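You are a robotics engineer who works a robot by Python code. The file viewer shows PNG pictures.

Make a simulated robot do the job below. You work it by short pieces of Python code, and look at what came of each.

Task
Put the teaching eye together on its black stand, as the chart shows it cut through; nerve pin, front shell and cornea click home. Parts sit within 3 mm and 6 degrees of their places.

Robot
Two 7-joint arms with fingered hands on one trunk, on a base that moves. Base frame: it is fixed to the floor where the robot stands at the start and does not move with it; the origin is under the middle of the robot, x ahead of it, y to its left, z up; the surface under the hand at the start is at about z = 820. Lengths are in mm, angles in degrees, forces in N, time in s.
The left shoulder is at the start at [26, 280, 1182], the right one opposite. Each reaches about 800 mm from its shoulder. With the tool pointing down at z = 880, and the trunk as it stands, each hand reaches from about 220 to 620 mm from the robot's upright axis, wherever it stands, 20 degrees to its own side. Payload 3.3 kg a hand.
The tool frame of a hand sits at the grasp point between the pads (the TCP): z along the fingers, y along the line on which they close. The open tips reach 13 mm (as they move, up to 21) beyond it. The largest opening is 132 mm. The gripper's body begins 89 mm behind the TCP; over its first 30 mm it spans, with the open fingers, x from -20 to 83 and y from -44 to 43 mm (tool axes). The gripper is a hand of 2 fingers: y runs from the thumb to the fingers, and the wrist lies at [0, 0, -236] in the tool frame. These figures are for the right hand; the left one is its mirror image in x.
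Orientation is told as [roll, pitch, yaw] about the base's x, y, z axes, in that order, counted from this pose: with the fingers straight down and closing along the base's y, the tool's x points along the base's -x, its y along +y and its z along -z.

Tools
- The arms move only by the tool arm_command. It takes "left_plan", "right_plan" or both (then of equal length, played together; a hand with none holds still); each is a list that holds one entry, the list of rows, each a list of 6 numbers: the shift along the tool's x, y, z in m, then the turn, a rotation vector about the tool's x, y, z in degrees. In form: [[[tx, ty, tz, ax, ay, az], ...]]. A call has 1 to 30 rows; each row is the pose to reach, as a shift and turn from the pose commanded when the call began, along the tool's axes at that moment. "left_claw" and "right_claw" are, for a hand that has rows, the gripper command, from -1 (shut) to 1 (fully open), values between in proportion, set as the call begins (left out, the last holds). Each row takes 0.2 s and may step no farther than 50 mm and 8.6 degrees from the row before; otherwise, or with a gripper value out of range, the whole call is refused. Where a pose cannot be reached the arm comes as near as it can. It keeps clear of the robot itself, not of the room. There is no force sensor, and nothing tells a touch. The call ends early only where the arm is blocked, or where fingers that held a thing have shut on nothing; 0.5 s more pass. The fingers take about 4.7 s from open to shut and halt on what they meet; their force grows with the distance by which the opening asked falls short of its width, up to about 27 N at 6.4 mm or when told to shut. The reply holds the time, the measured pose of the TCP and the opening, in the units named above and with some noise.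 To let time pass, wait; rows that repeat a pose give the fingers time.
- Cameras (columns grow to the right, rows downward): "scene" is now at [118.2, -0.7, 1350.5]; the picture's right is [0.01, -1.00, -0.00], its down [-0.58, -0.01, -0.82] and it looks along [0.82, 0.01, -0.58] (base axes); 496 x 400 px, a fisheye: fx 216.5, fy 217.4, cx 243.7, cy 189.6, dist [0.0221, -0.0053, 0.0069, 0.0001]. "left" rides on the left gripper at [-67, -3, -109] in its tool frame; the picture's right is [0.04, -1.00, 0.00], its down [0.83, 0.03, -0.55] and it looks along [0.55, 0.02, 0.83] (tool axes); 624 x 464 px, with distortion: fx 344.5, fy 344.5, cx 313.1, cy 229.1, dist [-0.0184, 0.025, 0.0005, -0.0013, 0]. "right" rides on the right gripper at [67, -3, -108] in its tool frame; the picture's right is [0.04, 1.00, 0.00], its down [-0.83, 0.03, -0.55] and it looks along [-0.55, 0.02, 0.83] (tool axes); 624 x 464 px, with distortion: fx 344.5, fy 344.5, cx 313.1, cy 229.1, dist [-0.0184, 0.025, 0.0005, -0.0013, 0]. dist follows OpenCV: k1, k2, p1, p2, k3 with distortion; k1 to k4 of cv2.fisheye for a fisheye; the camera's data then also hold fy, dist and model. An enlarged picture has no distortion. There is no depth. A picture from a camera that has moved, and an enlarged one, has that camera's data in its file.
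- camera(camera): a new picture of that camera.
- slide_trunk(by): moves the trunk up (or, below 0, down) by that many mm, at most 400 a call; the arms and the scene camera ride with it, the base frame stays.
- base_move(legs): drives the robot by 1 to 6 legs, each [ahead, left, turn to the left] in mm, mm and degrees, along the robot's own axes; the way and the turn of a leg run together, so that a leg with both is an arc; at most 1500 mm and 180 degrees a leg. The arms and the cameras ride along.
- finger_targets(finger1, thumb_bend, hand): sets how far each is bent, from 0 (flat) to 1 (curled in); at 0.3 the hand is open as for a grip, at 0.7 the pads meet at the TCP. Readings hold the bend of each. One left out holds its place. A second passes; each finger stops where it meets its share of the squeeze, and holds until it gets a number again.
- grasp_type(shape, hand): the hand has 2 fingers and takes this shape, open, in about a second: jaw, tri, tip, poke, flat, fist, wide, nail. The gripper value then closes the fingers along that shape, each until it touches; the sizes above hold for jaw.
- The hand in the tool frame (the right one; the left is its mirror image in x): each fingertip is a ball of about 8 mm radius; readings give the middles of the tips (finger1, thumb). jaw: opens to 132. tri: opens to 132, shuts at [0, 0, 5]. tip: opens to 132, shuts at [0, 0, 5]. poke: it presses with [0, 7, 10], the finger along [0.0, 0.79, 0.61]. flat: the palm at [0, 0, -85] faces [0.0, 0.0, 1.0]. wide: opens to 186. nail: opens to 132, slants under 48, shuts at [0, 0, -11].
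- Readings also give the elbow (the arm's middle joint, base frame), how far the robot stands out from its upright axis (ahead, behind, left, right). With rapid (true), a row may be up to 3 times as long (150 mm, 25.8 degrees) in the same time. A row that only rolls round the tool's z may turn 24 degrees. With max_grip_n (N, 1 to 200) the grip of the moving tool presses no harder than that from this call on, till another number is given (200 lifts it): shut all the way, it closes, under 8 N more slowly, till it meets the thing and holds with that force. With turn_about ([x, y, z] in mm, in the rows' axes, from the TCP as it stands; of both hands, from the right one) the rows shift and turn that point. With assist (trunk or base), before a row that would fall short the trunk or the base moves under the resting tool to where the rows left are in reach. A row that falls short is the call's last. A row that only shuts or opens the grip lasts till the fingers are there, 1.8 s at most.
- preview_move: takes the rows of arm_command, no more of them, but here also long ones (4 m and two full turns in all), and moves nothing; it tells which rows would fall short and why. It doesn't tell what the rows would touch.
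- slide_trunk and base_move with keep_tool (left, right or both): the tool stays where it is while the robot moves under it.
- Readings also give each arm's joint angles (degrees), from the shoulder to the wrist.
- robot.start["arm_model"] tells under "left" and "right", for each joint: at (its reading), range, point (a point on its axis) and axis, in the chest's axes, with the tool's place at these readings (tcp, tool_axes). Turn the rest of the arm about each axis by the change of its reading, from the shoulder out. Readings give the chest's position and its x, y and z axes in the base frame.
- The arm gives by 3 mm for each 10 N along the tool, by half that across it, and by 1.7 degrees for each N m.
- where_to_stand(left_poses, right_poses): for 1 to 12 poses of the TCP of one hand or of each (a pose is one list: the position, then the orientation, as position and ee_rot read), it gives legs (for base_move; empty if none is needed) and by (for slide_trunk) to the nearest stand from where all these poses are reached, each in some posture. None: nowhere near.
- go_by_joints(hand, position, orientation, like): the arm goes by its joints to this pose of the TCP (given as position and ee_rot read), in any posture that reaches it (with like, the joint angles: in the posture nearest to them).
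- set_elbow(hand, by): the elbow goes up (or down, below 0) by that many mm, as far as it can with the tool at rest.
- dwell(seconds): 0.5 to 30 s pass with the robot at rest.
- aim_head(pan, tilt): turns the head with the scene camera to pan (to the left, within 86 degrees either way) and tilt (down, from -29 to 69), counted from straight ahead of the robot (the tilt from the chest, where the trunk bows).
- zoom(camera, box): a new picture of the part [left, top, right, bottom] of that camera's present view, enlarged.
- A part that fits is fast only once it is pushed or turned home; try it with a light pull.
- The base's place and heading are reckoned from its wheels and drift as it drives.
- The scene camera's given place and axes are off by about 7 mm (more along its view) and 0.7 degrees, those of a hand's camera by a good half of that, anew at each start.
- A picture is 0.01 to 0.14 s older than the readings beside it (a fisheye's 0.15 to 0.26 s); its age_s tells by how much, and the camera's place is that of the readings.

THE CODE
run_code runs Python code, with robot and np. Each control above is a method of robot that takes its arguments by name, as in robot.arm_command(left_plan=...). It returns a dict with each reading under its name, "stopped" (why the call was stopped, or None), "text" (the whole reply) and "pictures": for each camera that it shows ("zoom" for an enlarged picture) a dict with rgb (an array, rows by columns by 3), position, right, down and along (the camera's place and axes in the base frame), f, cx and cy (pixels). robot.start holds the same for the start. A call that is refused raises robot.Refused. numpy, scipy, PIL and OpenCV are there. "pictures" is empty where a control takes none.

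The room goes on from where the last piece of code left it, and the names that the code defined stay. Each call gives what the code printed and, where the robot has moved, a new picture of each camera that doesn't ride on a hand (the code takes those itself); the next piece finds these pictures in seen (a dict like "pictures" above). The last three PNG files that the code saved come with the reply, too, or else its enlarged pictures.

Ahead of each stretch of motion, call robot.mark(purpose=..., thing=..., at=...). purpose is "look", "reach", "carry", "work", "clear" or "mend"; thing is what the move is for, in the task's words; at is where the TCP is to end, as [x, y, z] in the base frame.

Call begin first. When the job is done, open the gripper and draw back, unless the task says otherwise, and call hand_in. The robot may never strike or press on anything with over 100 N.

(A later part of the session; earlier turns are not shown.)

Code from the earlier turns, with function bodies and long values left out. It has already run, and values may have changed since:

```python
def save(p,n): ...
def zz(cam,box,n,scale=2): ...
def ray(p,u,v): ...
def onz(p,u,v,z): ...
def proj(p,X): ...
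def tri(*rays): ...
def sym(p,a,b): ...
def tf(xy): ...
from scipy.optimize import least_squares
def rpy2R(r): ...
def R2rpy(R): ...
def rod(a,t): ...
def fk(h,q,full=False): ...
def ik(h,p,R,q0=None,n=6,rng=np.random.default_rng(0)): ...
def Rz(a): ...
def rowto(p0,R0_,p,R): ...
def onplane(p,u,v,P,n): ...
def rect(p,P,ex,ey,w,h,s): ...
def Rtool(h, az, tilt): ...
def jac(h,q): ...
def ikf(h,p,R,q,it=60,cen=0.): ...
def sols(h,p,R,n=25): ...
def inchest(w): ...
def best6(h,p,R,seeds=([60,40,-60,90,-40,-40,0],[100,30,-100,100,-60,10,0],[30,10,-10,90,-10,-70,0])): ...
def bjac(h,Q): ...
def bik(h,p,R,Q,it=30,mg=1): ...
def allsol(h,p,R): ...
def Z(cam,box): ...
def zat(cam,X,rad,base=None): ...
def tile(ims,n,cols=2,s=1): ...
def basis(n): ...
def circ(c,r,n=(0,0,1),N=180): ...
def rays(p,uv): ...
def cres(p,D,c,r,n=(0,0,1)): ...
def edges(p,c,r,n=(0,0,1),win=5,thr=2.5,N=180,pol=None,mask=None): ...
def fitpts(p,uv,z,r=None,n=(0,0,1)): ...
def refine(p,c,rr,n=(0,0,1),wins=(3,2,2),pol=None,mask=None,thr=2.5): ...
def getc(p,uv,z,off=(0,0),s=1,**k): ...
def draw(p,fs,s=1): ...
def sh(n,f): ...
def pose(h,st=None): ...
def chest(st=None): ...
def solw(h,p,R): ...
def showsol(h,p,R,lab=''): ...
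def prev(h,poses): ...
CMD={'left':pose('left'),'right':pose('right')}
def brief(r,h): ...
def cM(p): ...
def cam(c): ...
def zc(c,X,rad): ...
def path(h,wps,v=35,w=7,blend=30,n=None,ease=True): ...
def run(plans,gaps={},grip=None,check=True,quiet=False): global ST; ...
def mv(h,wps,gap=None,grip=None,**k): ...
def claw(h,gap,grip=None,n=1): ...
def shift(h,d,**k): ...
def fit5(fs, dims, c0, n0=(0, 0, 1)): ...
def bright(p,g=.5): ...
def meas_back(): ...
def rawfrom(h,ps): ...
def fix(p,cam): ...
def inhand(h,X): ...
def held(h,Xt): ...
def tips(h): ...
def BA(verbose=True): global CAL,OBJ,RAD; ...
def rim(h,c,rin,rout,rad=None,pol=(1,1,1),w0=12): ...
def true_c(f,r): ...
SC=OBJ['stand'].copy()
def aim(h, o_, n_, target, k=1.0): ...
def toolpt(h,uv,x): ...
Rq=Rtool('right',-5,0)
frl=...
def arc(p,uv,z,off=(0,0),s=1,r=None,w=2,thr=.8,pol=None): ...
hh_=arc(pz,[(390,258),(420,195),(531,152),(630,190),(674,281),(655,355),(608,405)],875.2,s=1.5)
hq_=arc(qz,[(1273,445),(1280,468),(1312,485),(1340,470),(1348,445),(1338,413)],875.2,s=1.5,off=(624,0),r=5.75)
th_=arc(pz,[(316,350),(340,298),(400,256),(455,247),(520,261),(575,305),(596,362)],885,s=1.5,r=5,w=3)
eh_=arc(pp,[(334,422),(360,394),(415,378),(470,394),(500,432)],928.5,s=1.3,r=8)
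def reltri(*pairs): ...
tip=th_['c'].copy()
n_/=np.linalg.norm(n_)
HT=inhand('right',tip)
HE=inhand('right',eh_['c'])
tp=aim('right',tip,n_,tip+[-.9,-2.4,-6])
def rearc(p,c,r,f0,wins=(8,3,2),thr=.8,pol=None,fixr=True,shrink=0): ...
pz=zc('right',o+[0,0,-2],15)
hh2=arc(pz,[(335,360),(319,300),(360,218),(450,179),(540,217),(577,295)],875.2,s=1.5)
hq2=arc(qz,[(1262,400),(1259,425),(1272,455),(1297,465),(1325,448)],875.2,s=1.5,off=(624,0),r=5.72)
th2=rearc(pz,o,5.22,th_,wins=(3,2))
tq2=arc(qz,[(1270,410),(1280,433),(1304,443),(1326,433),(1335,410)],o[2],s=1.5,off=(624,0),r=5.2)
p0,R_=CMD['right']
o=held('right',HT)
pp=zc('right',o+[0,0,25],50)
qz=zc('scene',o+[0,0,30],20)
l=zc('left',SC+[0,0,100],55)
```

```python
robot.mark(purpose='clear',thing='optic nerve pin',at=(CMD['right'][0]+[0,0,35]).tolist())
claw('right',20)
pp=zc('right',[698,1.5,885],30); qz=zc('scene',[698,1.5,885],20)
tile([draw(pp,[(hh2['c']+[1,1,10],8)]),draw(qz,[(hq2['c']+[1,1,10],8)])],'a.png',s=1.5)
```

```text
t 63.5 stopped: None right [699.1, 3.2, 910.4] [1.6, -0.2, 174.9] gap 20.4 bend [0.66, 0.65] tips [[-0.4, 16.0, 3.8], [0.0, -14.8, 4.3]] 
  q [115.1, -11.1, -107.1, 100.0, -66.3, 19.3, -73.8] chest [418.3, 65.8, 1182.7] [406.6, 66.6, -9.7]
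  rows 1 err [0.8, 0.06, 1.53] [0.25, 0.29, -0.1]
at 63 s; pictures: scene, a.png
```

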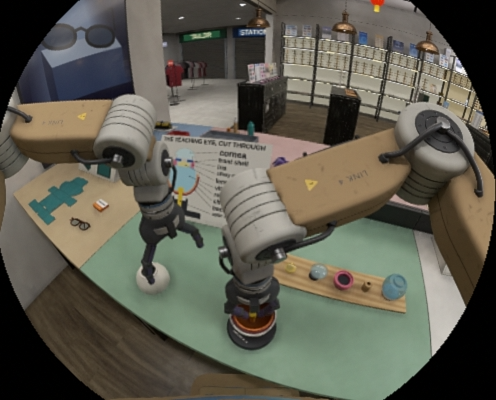

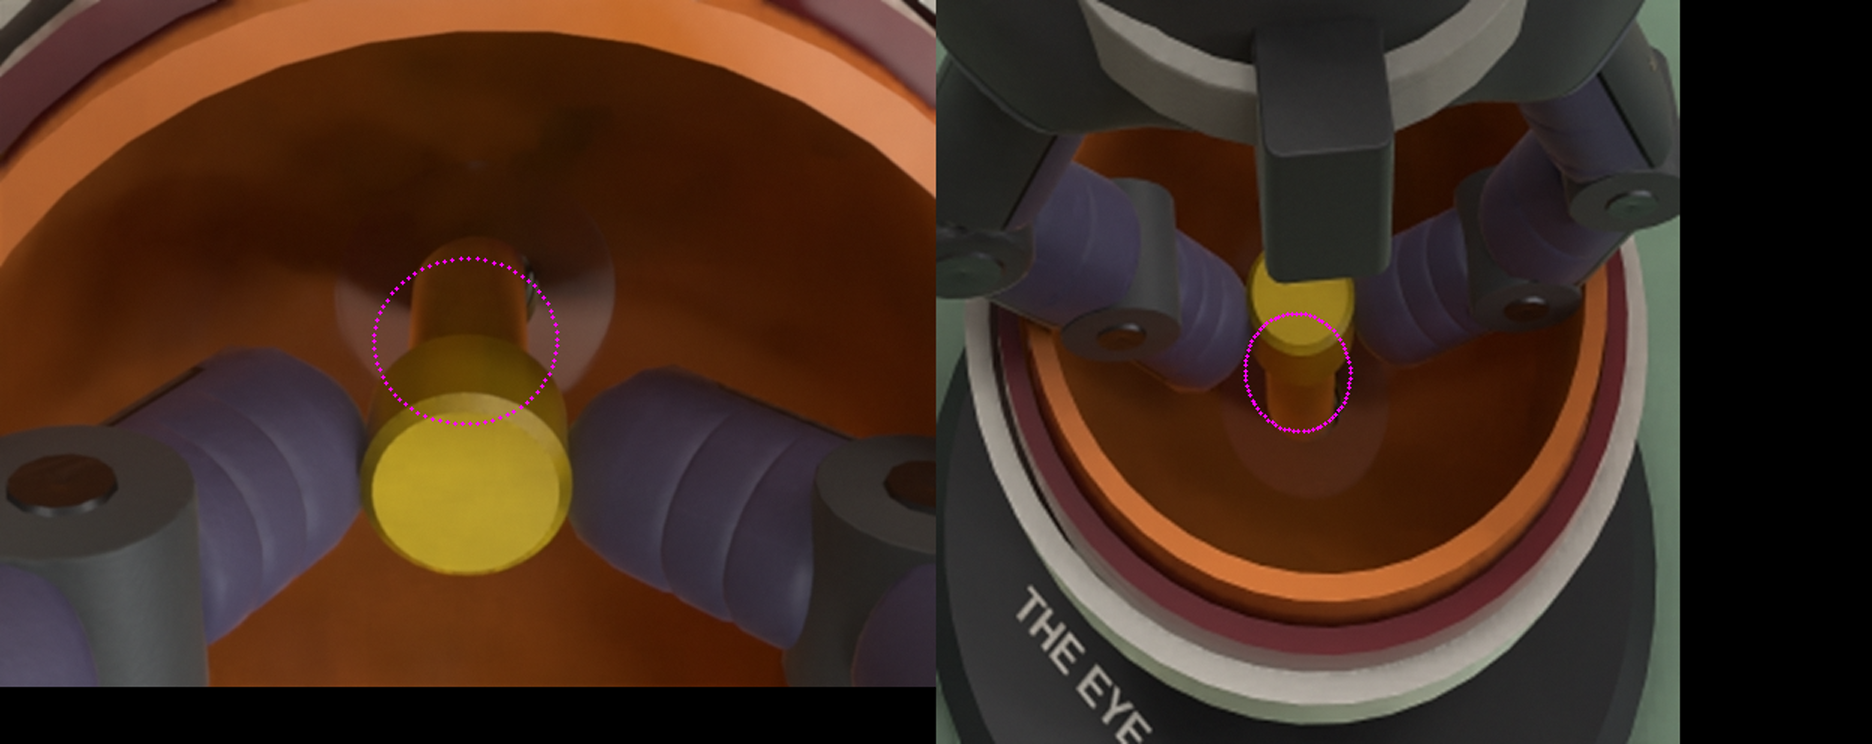

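```python
l=zc('left',SC+[0,0,105],48); pw=zc('right',[698,1.5,915],55); q=zc('scene',[698,1.5,915],50)
fr=refine(pw,[698,1.5,923.5],39.05,wins=(10,4,2),pol=(1,1,1),mask=lambda E:(E[:,1]<200)|(E[:,1]>380)); sh('ret in',fr); print(true_c(fr,39.05))
tile([l,draw(pw,[fr]),q],'a.png',s=1.4)
```

```text
ret in [698.51, 0.97, 923.5] r 38.79 n 71 rms 0.04
[698.1   1.  922.9]
at 63 s; pictures: a.png
```

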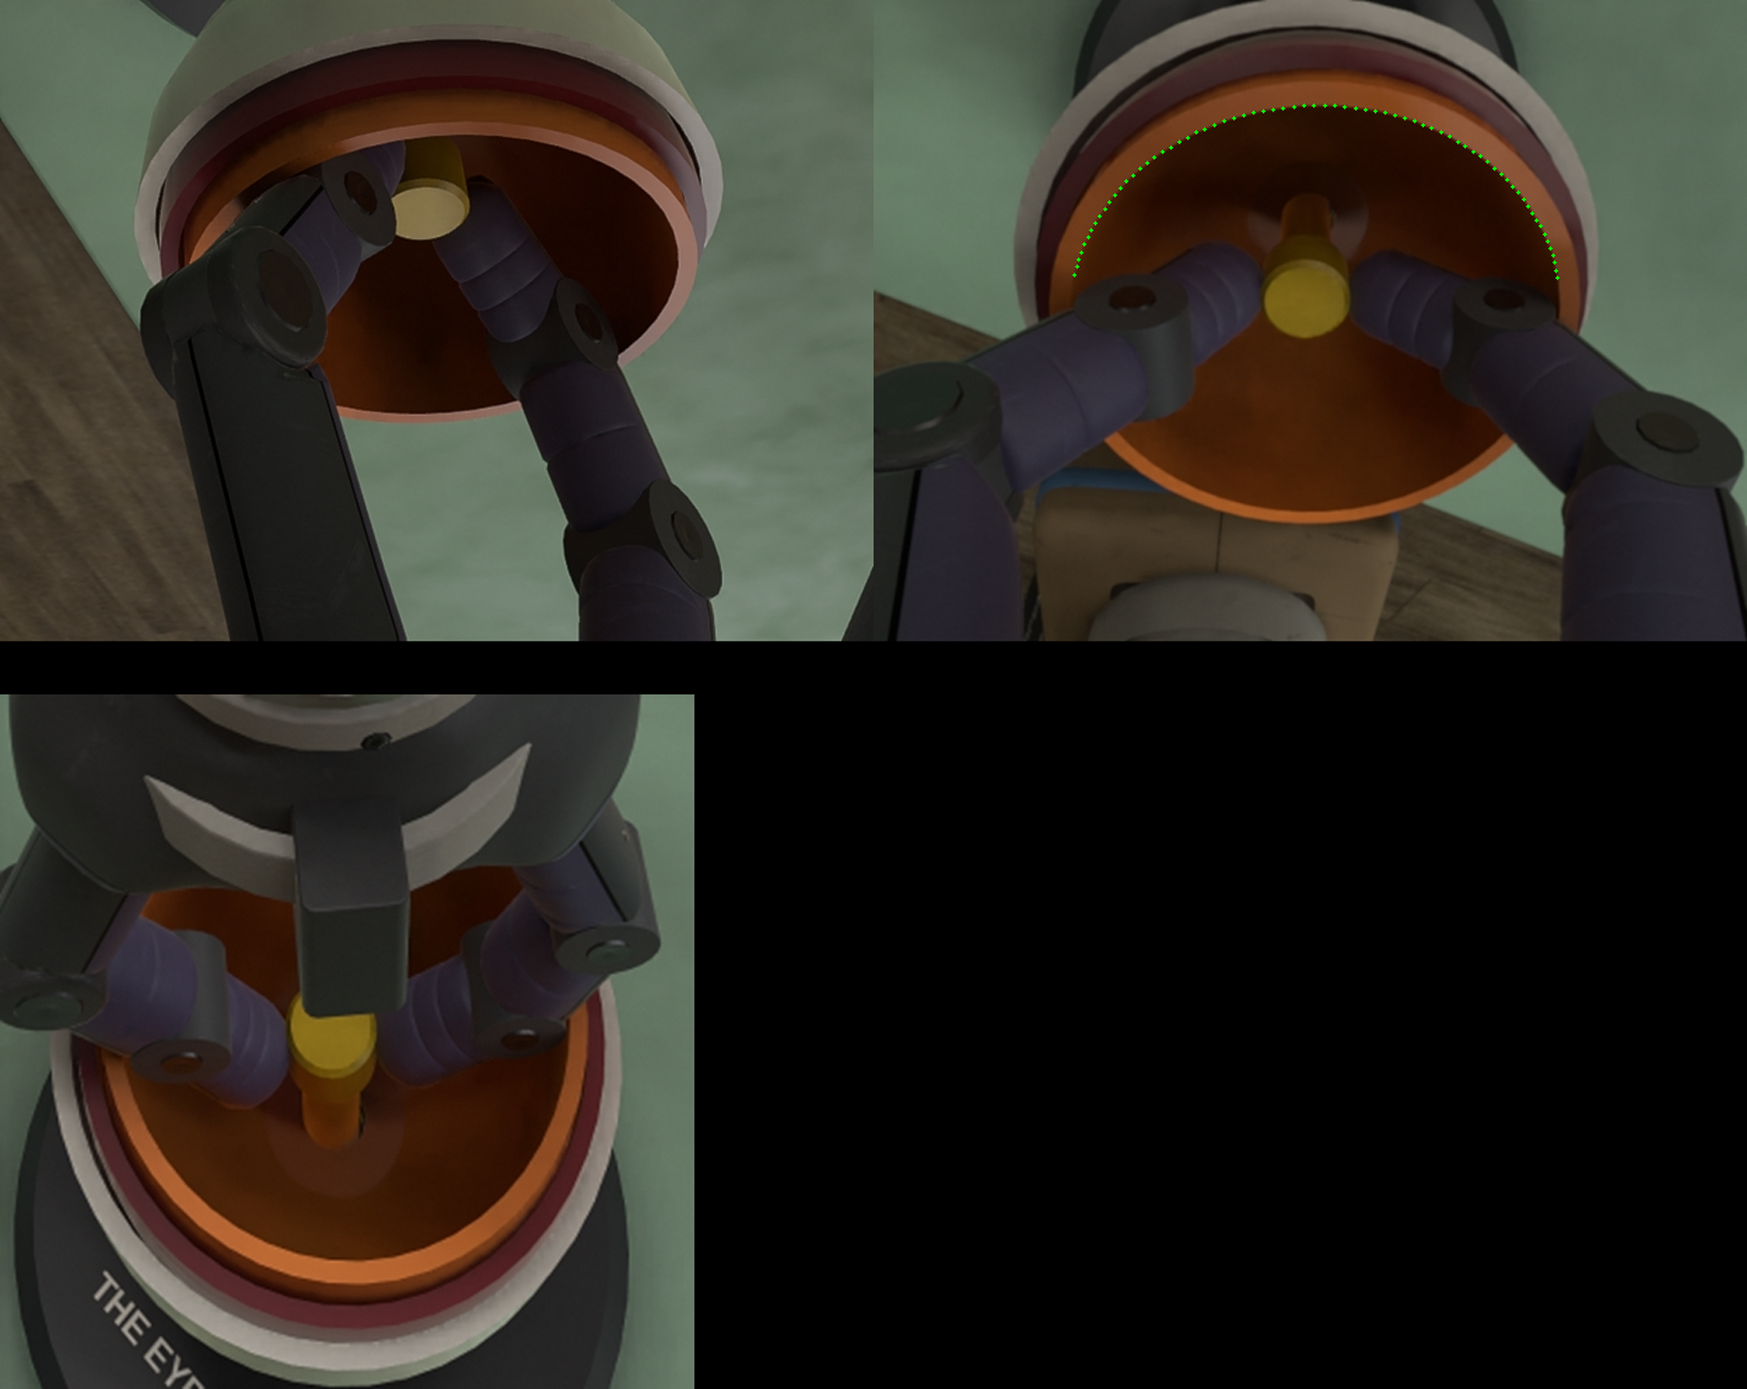

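```python
frl0=refine(l,frl['c'],frl['r'],wins=(8,3,2),pol=(1,1,1),mask=lambda E:(E[:,0]>300)&(E[:,1]<240)); sh('rim left',frl0)
p0,R_=CMD['right']
run({'right':[(p0+[0,0,d],R_) for d in (0,0.5,3,6,9)]},{'right':16.6})
l=zc('left',SC+[0,0,105],48); pw=zc('right',[698,1.5,915],55)
frl1=refine(l,frl['c'],frl['r'],wins=(8,3,2),pol=(1,1,1),mask=lambda E:(E[:,0]>300)&(E[:,1]<240)); sh('rim left',frl1)
tile([l,pw],'a.png',s=1.4)
```

```text
rim left [701.69, 2.18, 924.4] r 37.27 n 62 rms 0.07
t 65.0 stopped: None right [697.0, 2.0, 917.1] [1.8, -0.2, 175.0] gap 16.3 bend [0.65, 0.65] tips [[0.2, 16.2, 5.2], [-0.2, -15.6, 5.0]] 
  q [116.1, -10.8, -106.3, 100.2, -66.9, 20.4, -73.8] chest [418.4, 65.7, 1182.7] [406.6, 66.6, -9.7]
  rows 5 err [-1.3, -1.14, -0.77] [0.05, 0.31, -0.0]
rim left [701.79, 2.38, 924.4] r 37.17 n 62 rms 0.07
at 65 s; pictures: scene, a.png
```

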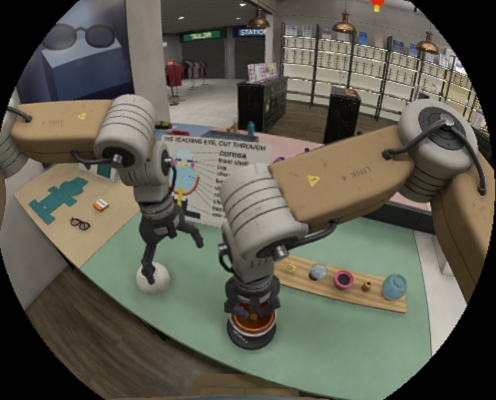

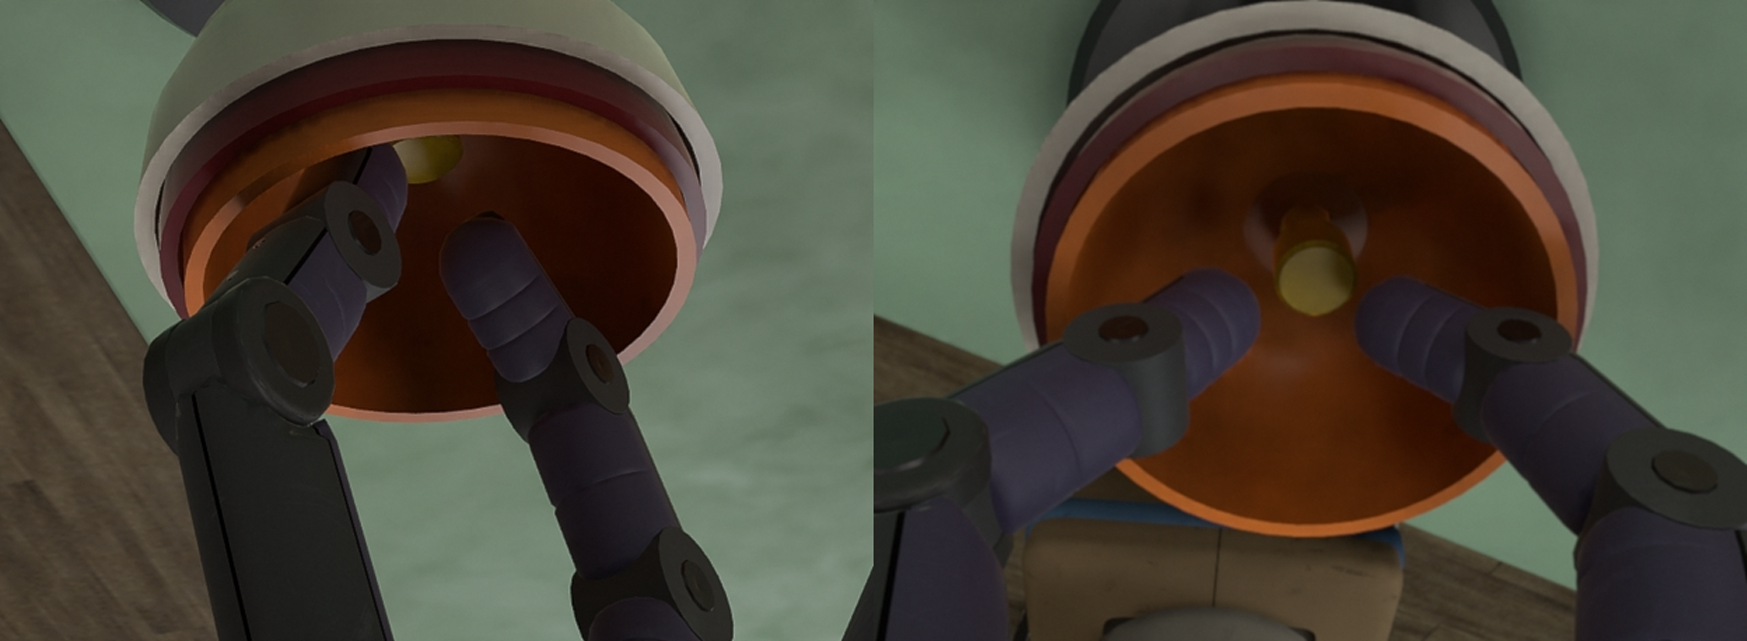

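```python
p0,R_=CMD['right']; TH=np.array([0,-52.3,5.2]); t=np.array([698.8,1.5,942])-Rq@TH
robot.mark(purpose='reach',thing='optic nerve pin',at=t.tolist())
run({'right':[(p0+[0,0,10],R_),(p0+[0,0,22],R_)]+[(p0*(1-s)+t*s+[0,0,(t[2]+3*(1-s)-(p0*(1-s)+t*s)[2])],Rq) for s in np.linspace(.1,1,11)]},{'right':88},grip=200)
print(tips('right'))
pp=zc('right',[698,1.5,905],40); qz=zc('scene',[698,1.5,905],20)
tile([draw(pp,[(tips('right')[1],8,tips('right')[1]-pp['position'])]),qz],'a.png',s=1.5)
```

```text
t 68.0 stopped: None right [694.0, -49.2, 948.2] [-0.5, 0.0, 175.2] gap 65.8 bend [0.6, 0.45] tips [[0.0, 24.7, 5.0], [-0.1, -39.4, 5.0]] 
  q [120.1, 2.5, -104.7, 112.3, -66.3, 20.9, -74.6] chest [418.1, 65.8, 1183.1] [406.6, 66.7, -9.7]
  rows 13 err [-0.24, 1.4, 1.0] [0.5, -0.04, 0.2]
[[692.1 -75.2 942.2]
 [697.6 -11.3 942.2]]
at 68 s; pictures: scene, a.png
```

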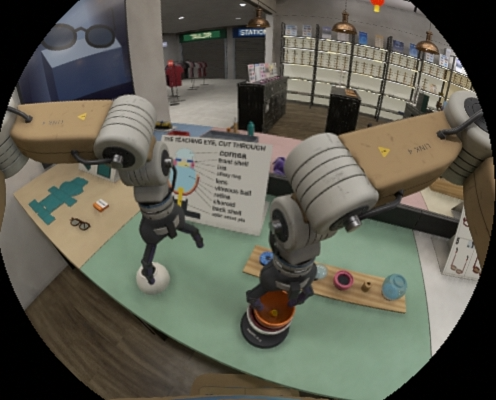

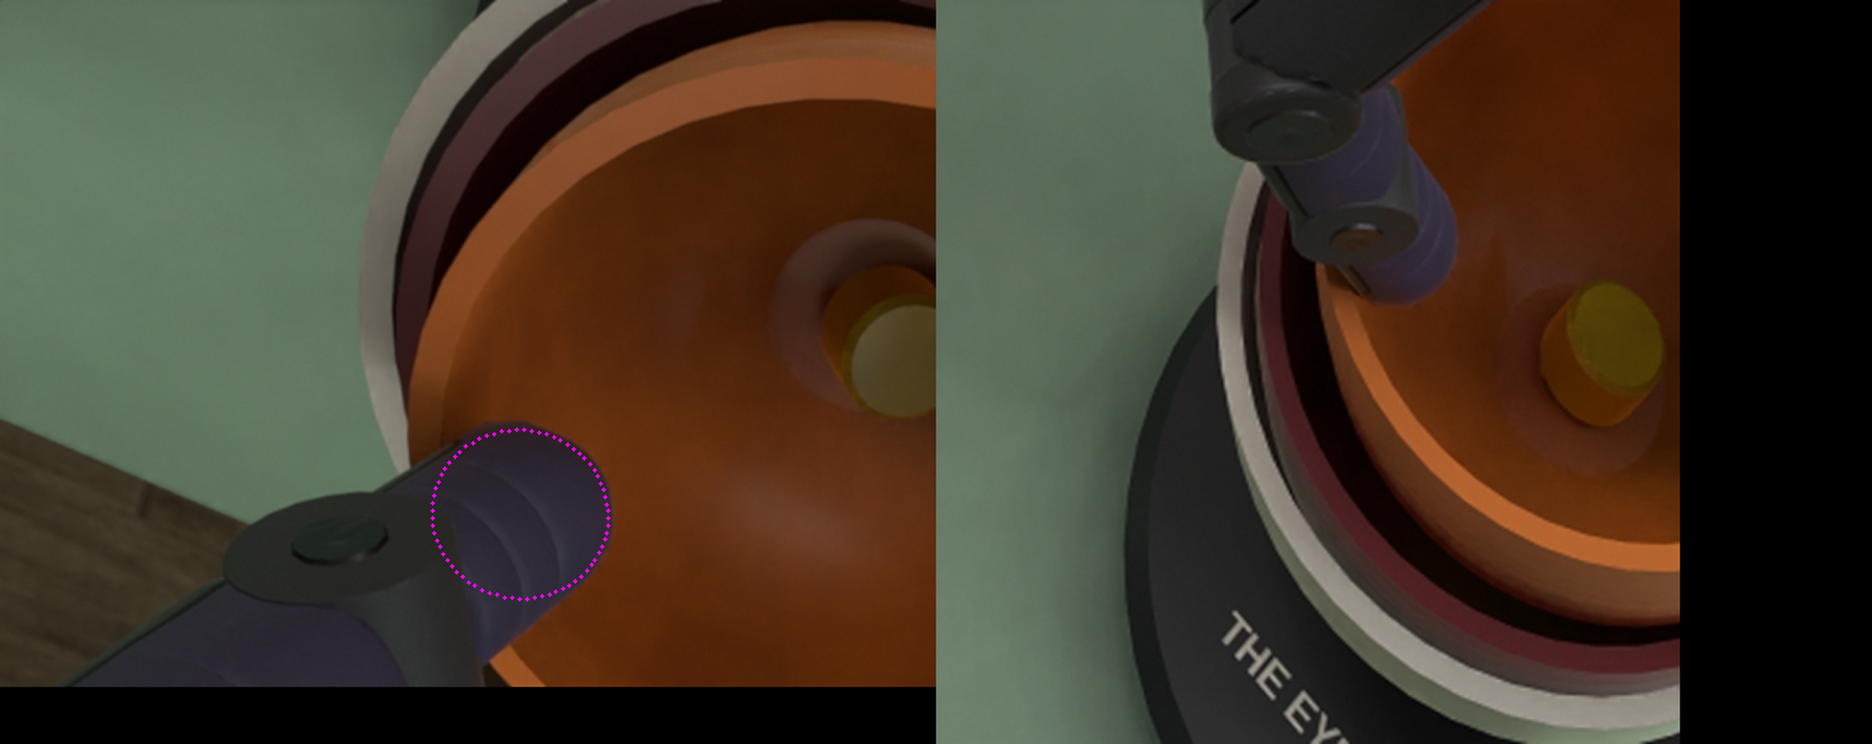

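```python
C0=np.array([695,-35,890.])
pw=cam('right'); q=zc('scene',C0,85); l=zc('left',C0,95); pz=zc('right',[695,-45,905],30)
tile([pw,q,l,pz],'a.png',s=1.4)
```

```text
at 70 s; pictures: a.png
```

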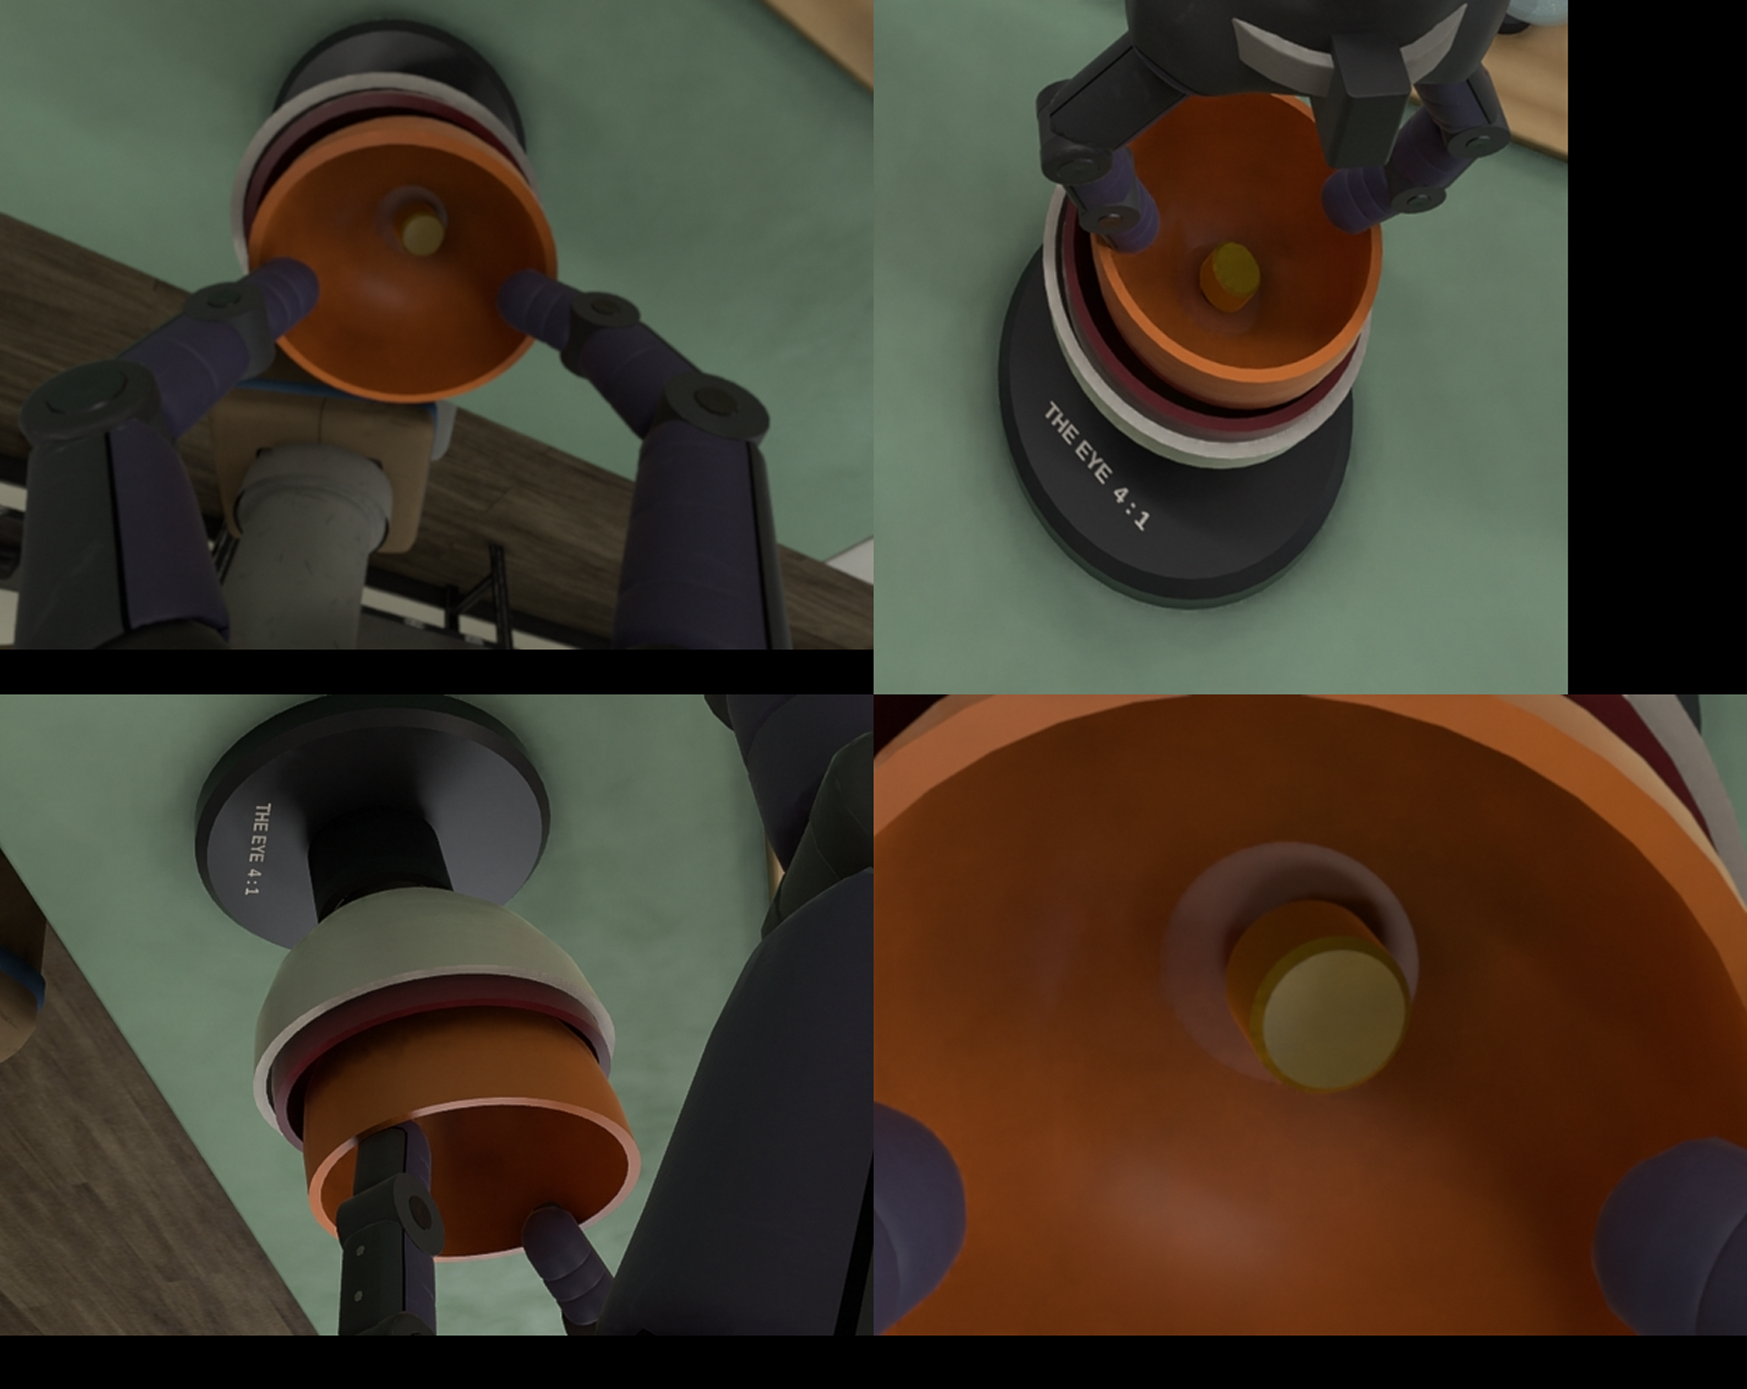

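```python
def multi(items,c0,n0=(0,0,1),iters=3,fixn=False,w=2):
    # items: (picture, points, off, scale, radius, height, pol); joint pose fit over arcs in several pictures
    fs=[dict(p=it[0],E=np.array(it[1],float)/it[3]-it[2]) for it in items]; U=[f['E'].copy() for f in fs]; c=np.array(c0,float); n=np.array(n0,float)
    for k in range(iters+1):
        Ds=[rays(f['p'],f['E']) for f in fs]
        def res(x):
            nn=np.array([x[3],x[4],1.]); nn/=np.linalg.norm(nn)
            return np.r_[np.concatenate([cres(f['p'],D,x[:3]+nn*it[5],it[4],nn) for f,D,it in zip(fs,Ds,items)]),(1e4 if fixn else 0)*x[3:]]
        s=least_squares(res,np.r_[c,n[:2]/n[2]],loss='soft_l1',f_scale=.15); c=s.x[:3]; n=np.array([s.x[3],s.x[4],1.]); n/=np.linalg.norm(n)
        if k==iters: break
        for f,it,u in zip(fs,items,U):
            p=f['p']; D=rays(p,f['E']); cc=c+n*it[5]; a,b,_=basis(n)
            s2=least_squares(lambda x:np.r_[cres(p,D,cc+a*x[0]+b*x[1],it[4]+x[2],n),.05*x],[0,0,0],loss='soft_l1',f_scale=.15).x; cc=cc+a*s2[0]+b*s2[1]
            cu=proj(p,cc)[0]; an=np.unwrap(np.arctan2(*(u-cu).T[::-1])); lo,hi=an.min(),an.max()
            f['E']=edges(p,cc,it[4]+s2[2],n,win=w,thr=1,pol=it[6],mask=lambda E:((np.arctan2(*(E-cu).T[::-1])-lo)%(2*np.pi))<=hi-lo)
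    print('  origin',c.round(2).tolist(),'lean',np.degrees(n[:2]).round(2).tolist(),'rms %.2f'%np.sqrt((s.fun**2).mean()),[len(f['E']) for f in fs]); return c,n,fs
OQ=(624,0); OL=(0,496)
print('stand'); cs,_,f1=multi([(q,[(1035,275),(1008,370),(1040,480),(1110,557),(1195,579),(1290,535),(1340,430)],OQ,1.4,56,14,None),(l,[(255,925),(207,860),(260,765),(390,717),(500,748),(541,820),(490,895)],OL,1.4,56,14,None)],[697,-28,820],fixn=True)
print('back'); cbk,nbk,f2=multi([(q,[(1053,200),(1043,255),(1075,360),(1150,433),(1230,453),(1310,428),(1362,350)],OQ,1.4,50,56.4,None),(l,[(272,1133),(253,1085),(300,1022),(380,984),(470,972),(560,987),(613,1030)],OL,1.4,46.4,56.4,None)][:1]+[(l,[(271,1105),(300,1035),(380,987),(470,973),(550,987),(597,1025)],OL,1.4,46.4,56.4,(1,1,1))],[697,-28,856])
print('ret'); cr,nr,f3=multi([(q,[(1104,255),(1135,315),(1190,355),(1255,366),(1320,343),(1362,290),(1372,235)],OQ,1.4,39.05,52.4,(1,1,1)),(l,[(335,1215),(322,1190),(350,1145)],OL,1.4,39.05,52.4,(1,1,1)),(l,[(430,1112),(510,1103),(590,1120),(628,1165),(590,1215)],OL,1.4,39.05,52.4,(1,1,1))],[695,-43,897])
print('ret by hand cam'); cr2,nr2,f4=multi([(pw,[(263,255),(285,200),(340,155),(405,144),(480,168),(530,225),(543,270)],(0,0),1.4,39.05,52.4,(1,1,1)),(pw,[(300,365),(350,393),(405,402),(470,387),(515,352)],(0,0),1.4,42.08,52.4,(-1,0,0)),(pz,[(1260,1078),(1185,1030),(1160,960),(1195,878),(1290,841),(1380,875),(1418,960)],(624,496),1.4,12.85,3,None)],[695,-43,897])
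print('back by hand cam'); cb2,nb2,f5=multi([(pw,[(240,255),(231,210),(260,135),(320,85),(385,72),(460,92),(520,155)],(0,0),1.4,50,56.4,None)],cbk,fixn=True)
fp=getc(pz,[(1262,1020),(1340,950),(1407,1012),(1330,1087)],cr2[2]+14,off=(624,496),s=1.4,thr=1); sh('pin top',fp); print(cr2+3*nr2)
tile([draw(q,[f for f in f1+f2+f3 if f['p'] is q]),draw(l,[f for f in f1+f2+f3 if f['p'] is l]),draw(pw,[f for f in f4+f5 if f['p'] is pw]),draw(pz,[f4[2],fp])],'a.png',s=1.3)
```

```text
stand
  origin [696.03, -31.07, 818.64] lean [-0.0, -0.0] rms 0.31 [93, 116]
back
  origin [696.68, -29.87, 854.96] lean [-0.83, -5.23] rms 0.55 [68, 87]
ret
  origin [695.69, -39.78, 887.9] lean [-0.74, -2.16] rms 0.27 [78, 28, 69]
ret by hand cam
  origin [695.58, -42.09, 888.12] lean [-0.68, -0.67] rms 0.14 [77, 53, 113]
back by hand cam
  origin [696.3, -36.93, 858.31] lean [0.0, -0.0] rms 0.13 [73]
pin top [694.42, -46.94, 902.12] r 7.09 n 82 rms 0.15
[695.5 -42.1 891.1]
at 70 s; pictures: a.png
```

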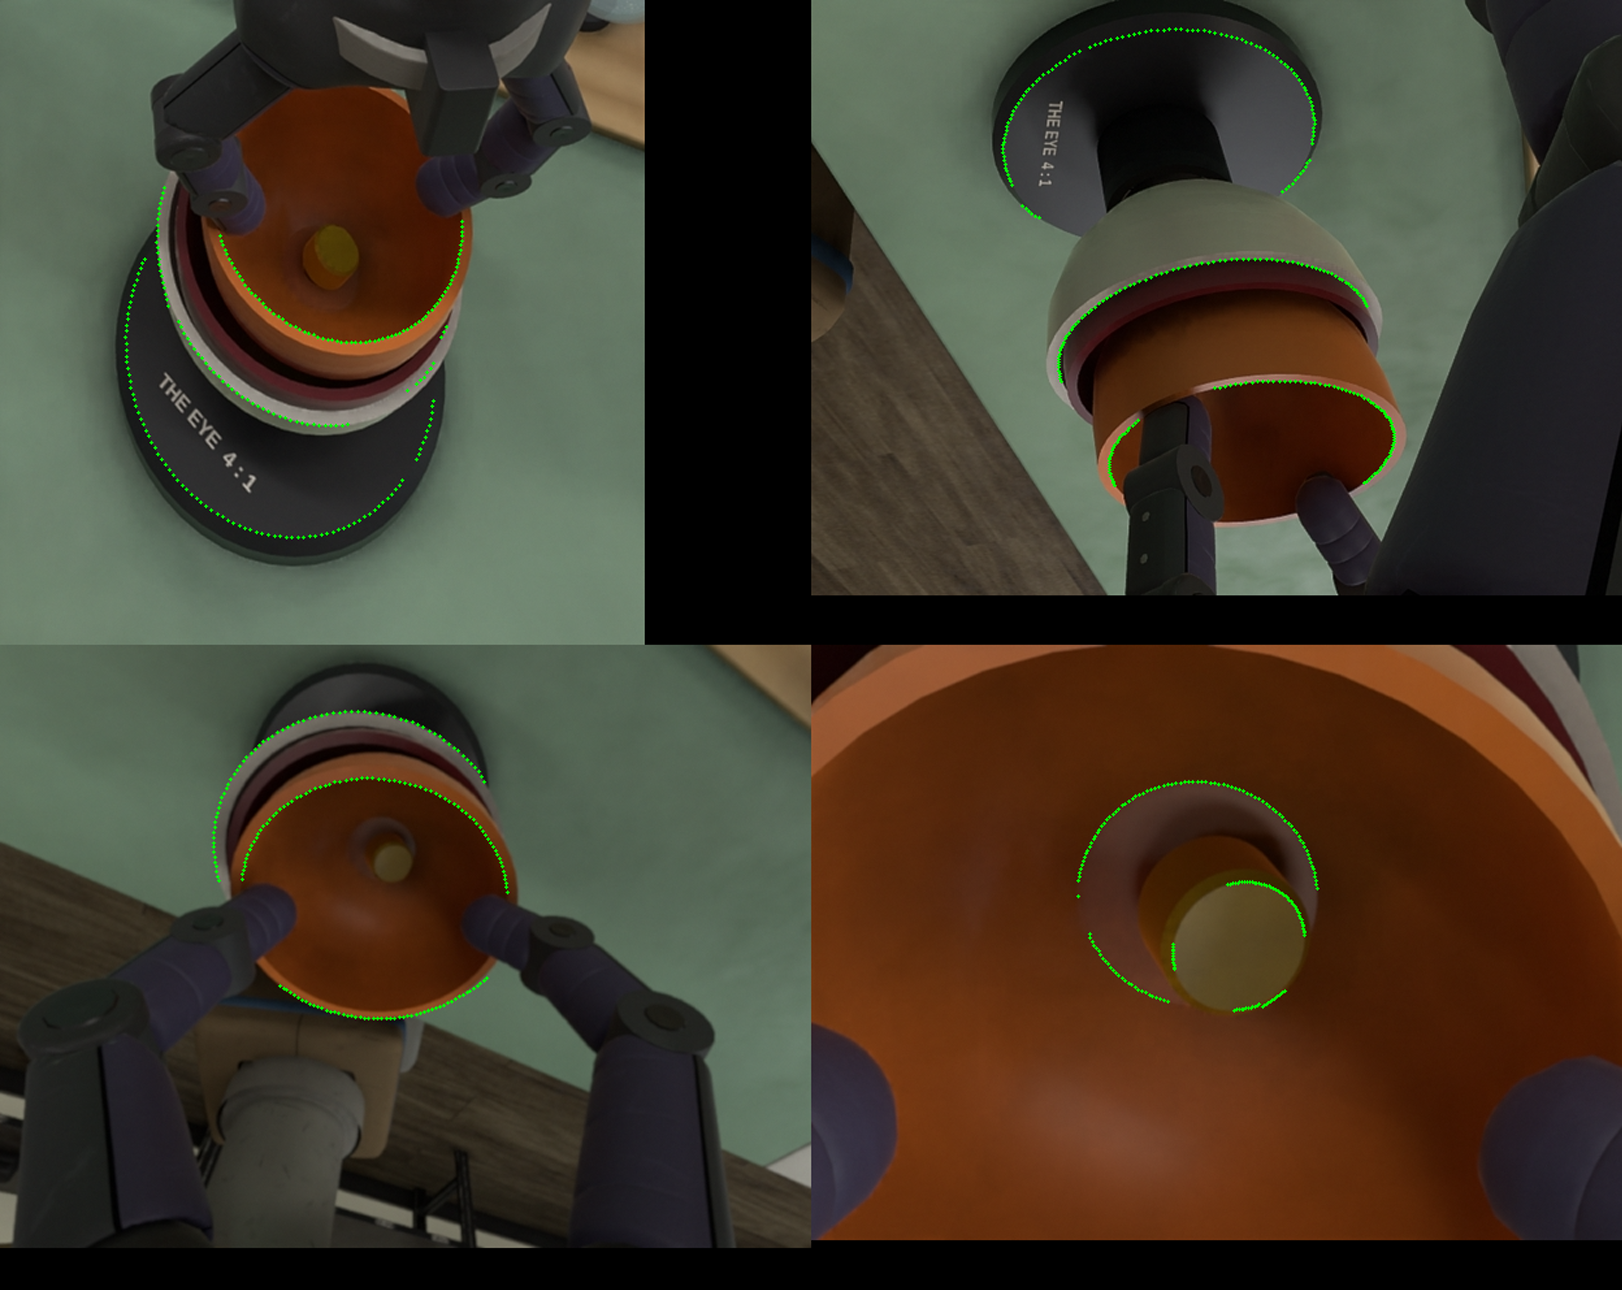

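```python
robot.mark(purpose='mend',thing='retina',at=(CMD['right'][0]+[.6,10,-16]).tolist())
shift('right',[.6,9.7,-1],v=4)
pw=zc('right',[696,-32,915],62); q=zc('scene',C0,85); l=zc('left',C0,95); pz=zc('right',[696,-32,895],22)
tile([pw,q,l,pz],'a.png',s=1.4)
```

```text
t 71.3 stopped: None right [695.3, -42.1, 947.0] [0.2, -0.1, 175.1] gap 66.0 bend [0.6, 0.45] tips [[0.0, 24.7, 5.0], [-0.1, -39.4, 5.0]] 
  q [119.8, 0.3, -104.7, 110.3, -66.5, 21.3, -74.4] chest [418.3, 65.3, 1183.0] [406.6, 66.6, -9.7]
  rows 4 err [0.46, -1.2, 0.8] [-0.19, 0.12, 0.1]
at 71 s; pictures: scene, a.png
```

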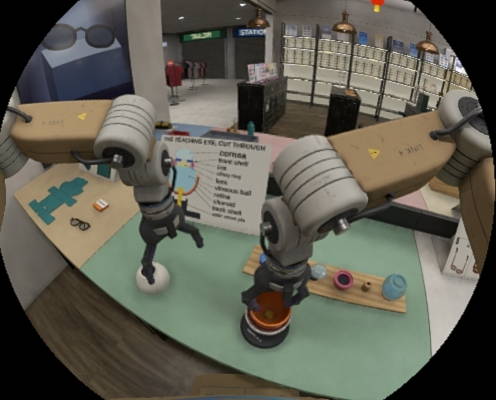

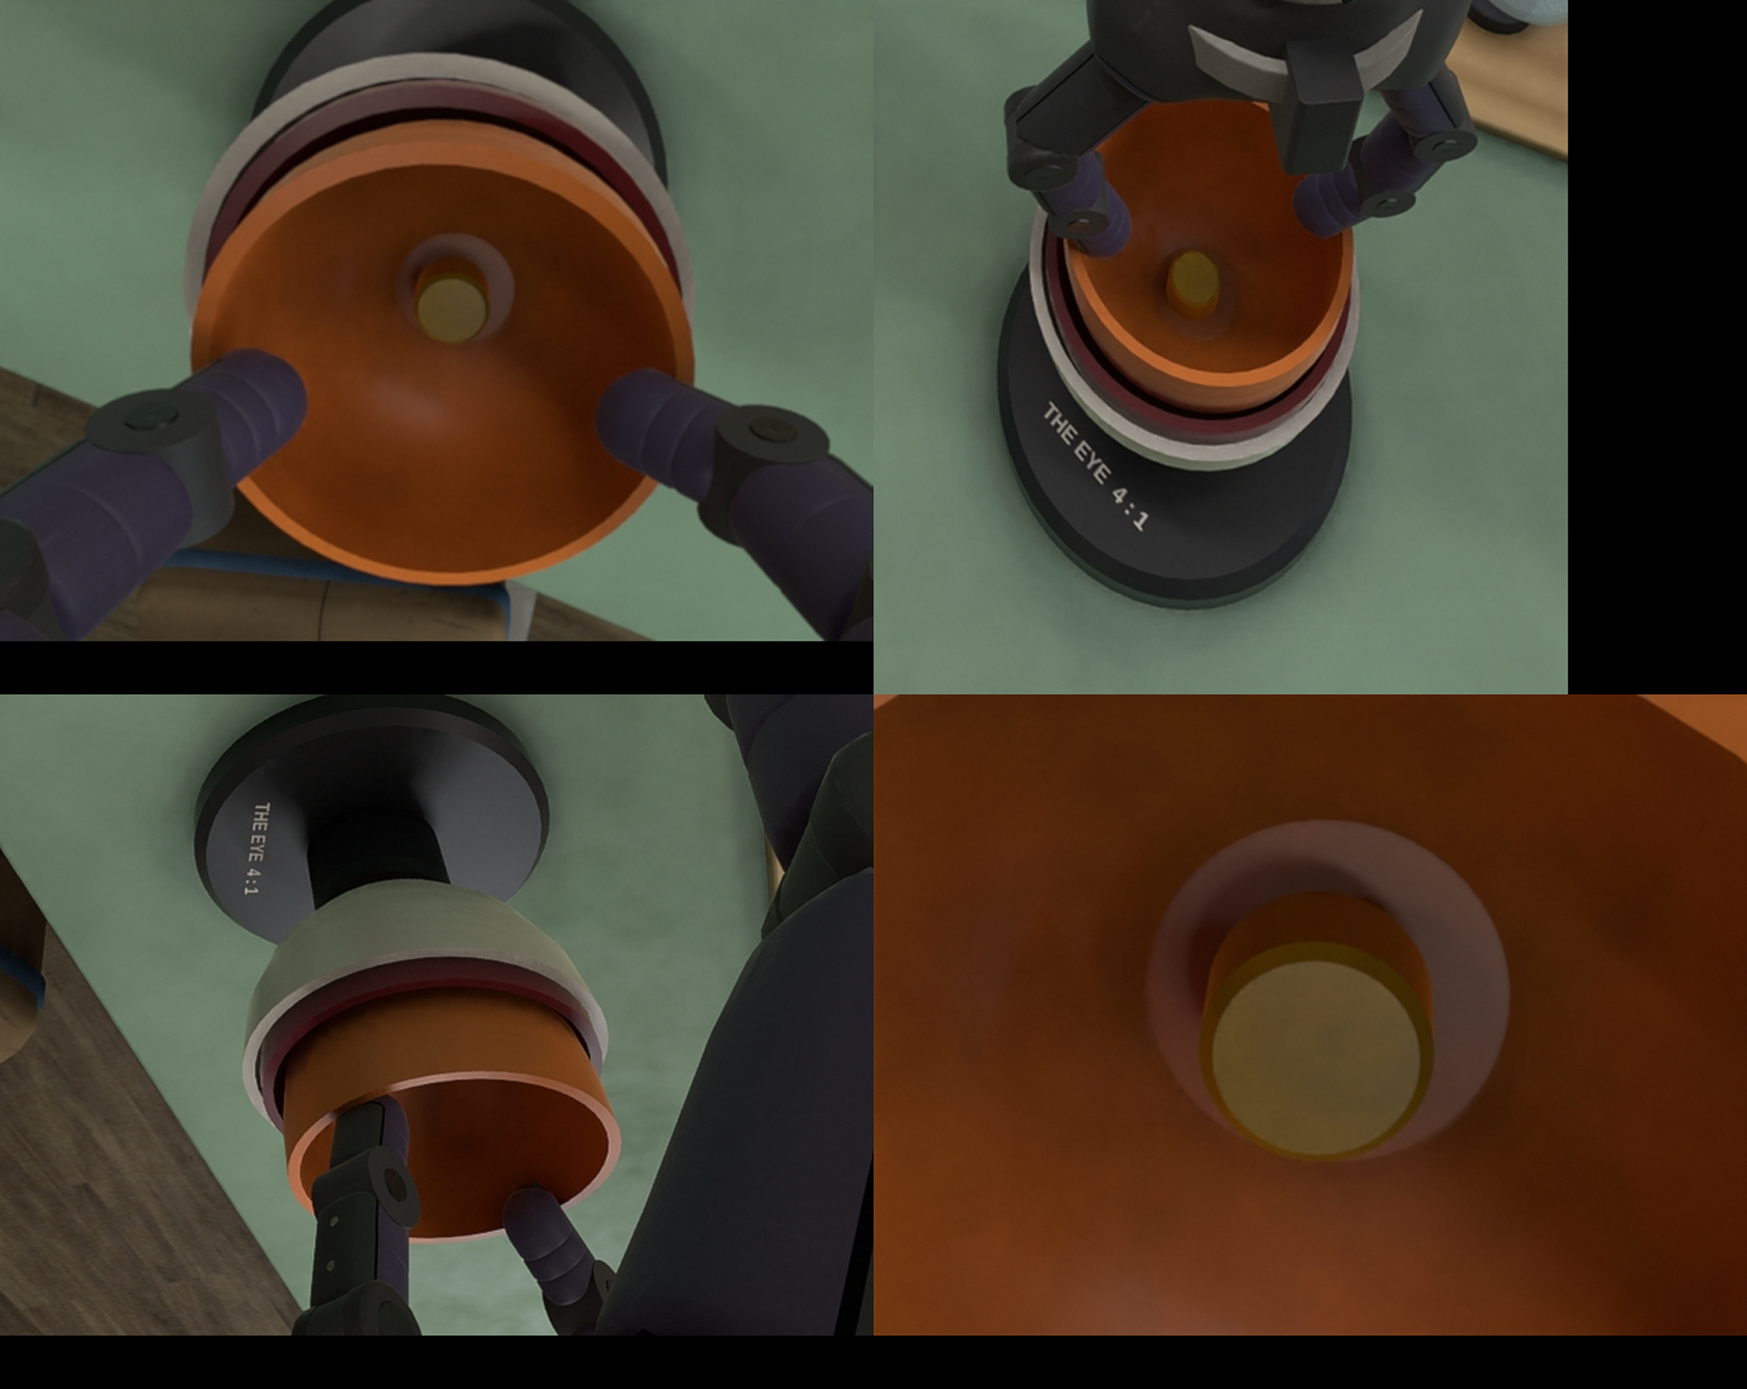

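```python
cr2,nr2,f4=multi([(pw,[(212,335),(250,255),(330,190),(440,164),(550,194),(640,275),(675,360)],(0,0),1.4,39.05,52.4,(1,1,1)),(pw,[(255,505),(330,560),(445,585),(560,562),(640,505)],(0,0),1.4,42.08,52.4,(-1,0,0)),(pz,[(1215,1122),(1160,1060),(1145,990),(1190,878),(1325,819),(1455,870),(1511,990),(1480,1088),(1410,1148)],(624,496),1.4,12.85,3,None)],[696,-33,887])
cb2,nb2,f5=multi([(pw,[(186,310),(186,250),(230,152),(320,78),(432,53),(550,80),(650,165),(692,270)],(0,0),1.4,50,56.4,None)],[696,-32,856],fixn=True)
fp=getc(pz,[(1212,1057),(1317,961),(1421,1057),(1317,1154)],cr2[2]+14,off=(624,496),s=1.4,thr=1,pol=(0,0,-1)); sh('pin top',fp); print(true_c(fp,7.03),cr2+3*nr2)
cs,_,f1=multi([(q,[(1035,275),(1008,370),(1040,480),(1110,557),(1195,579),(1290,535),(1340,430)],OQ,1.4,56,14,None)],[697,-28,820],fixn=True)
cbk,nbk,f2=multi([(q,[(1031,240),(1033,300),(1065,375),(1130,437),(1210,458),(1290,435),(1350,350)],OQ,1.4,50,56.4,(-1,0,-1))],[697,-28,856],fixn=True)
tile([draw(q,f1+f2),draw(pw,[f for f in f4+f5 if f['p'] is pw]),draw(pz,[f4[2],fp])],'a.png',s=1.1)
```

```text
origin [695.99, -32.73, 886.97] lean [-0.49, -0.59] rms 0.13 [75, 58, 145]
  origin [695.83, -30.82, 855.4] lean [-0.0, -0.0] rms 0.04 [79]
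pin top [695.78, -32.42, 900.97] r 7.06 n 180 rms 0.03
[696.  -32.5 901.6] [696.  -32.8 890. ]
  origin [695.83, -30.82, 818.85] lean [0.0, 0.0] rms 0.11 [95]
  origin [695.65, -31.43, 855.31] lean [0.0, -0.0] rms 0.11 [72]
at 71 s; pictures: a.png
```

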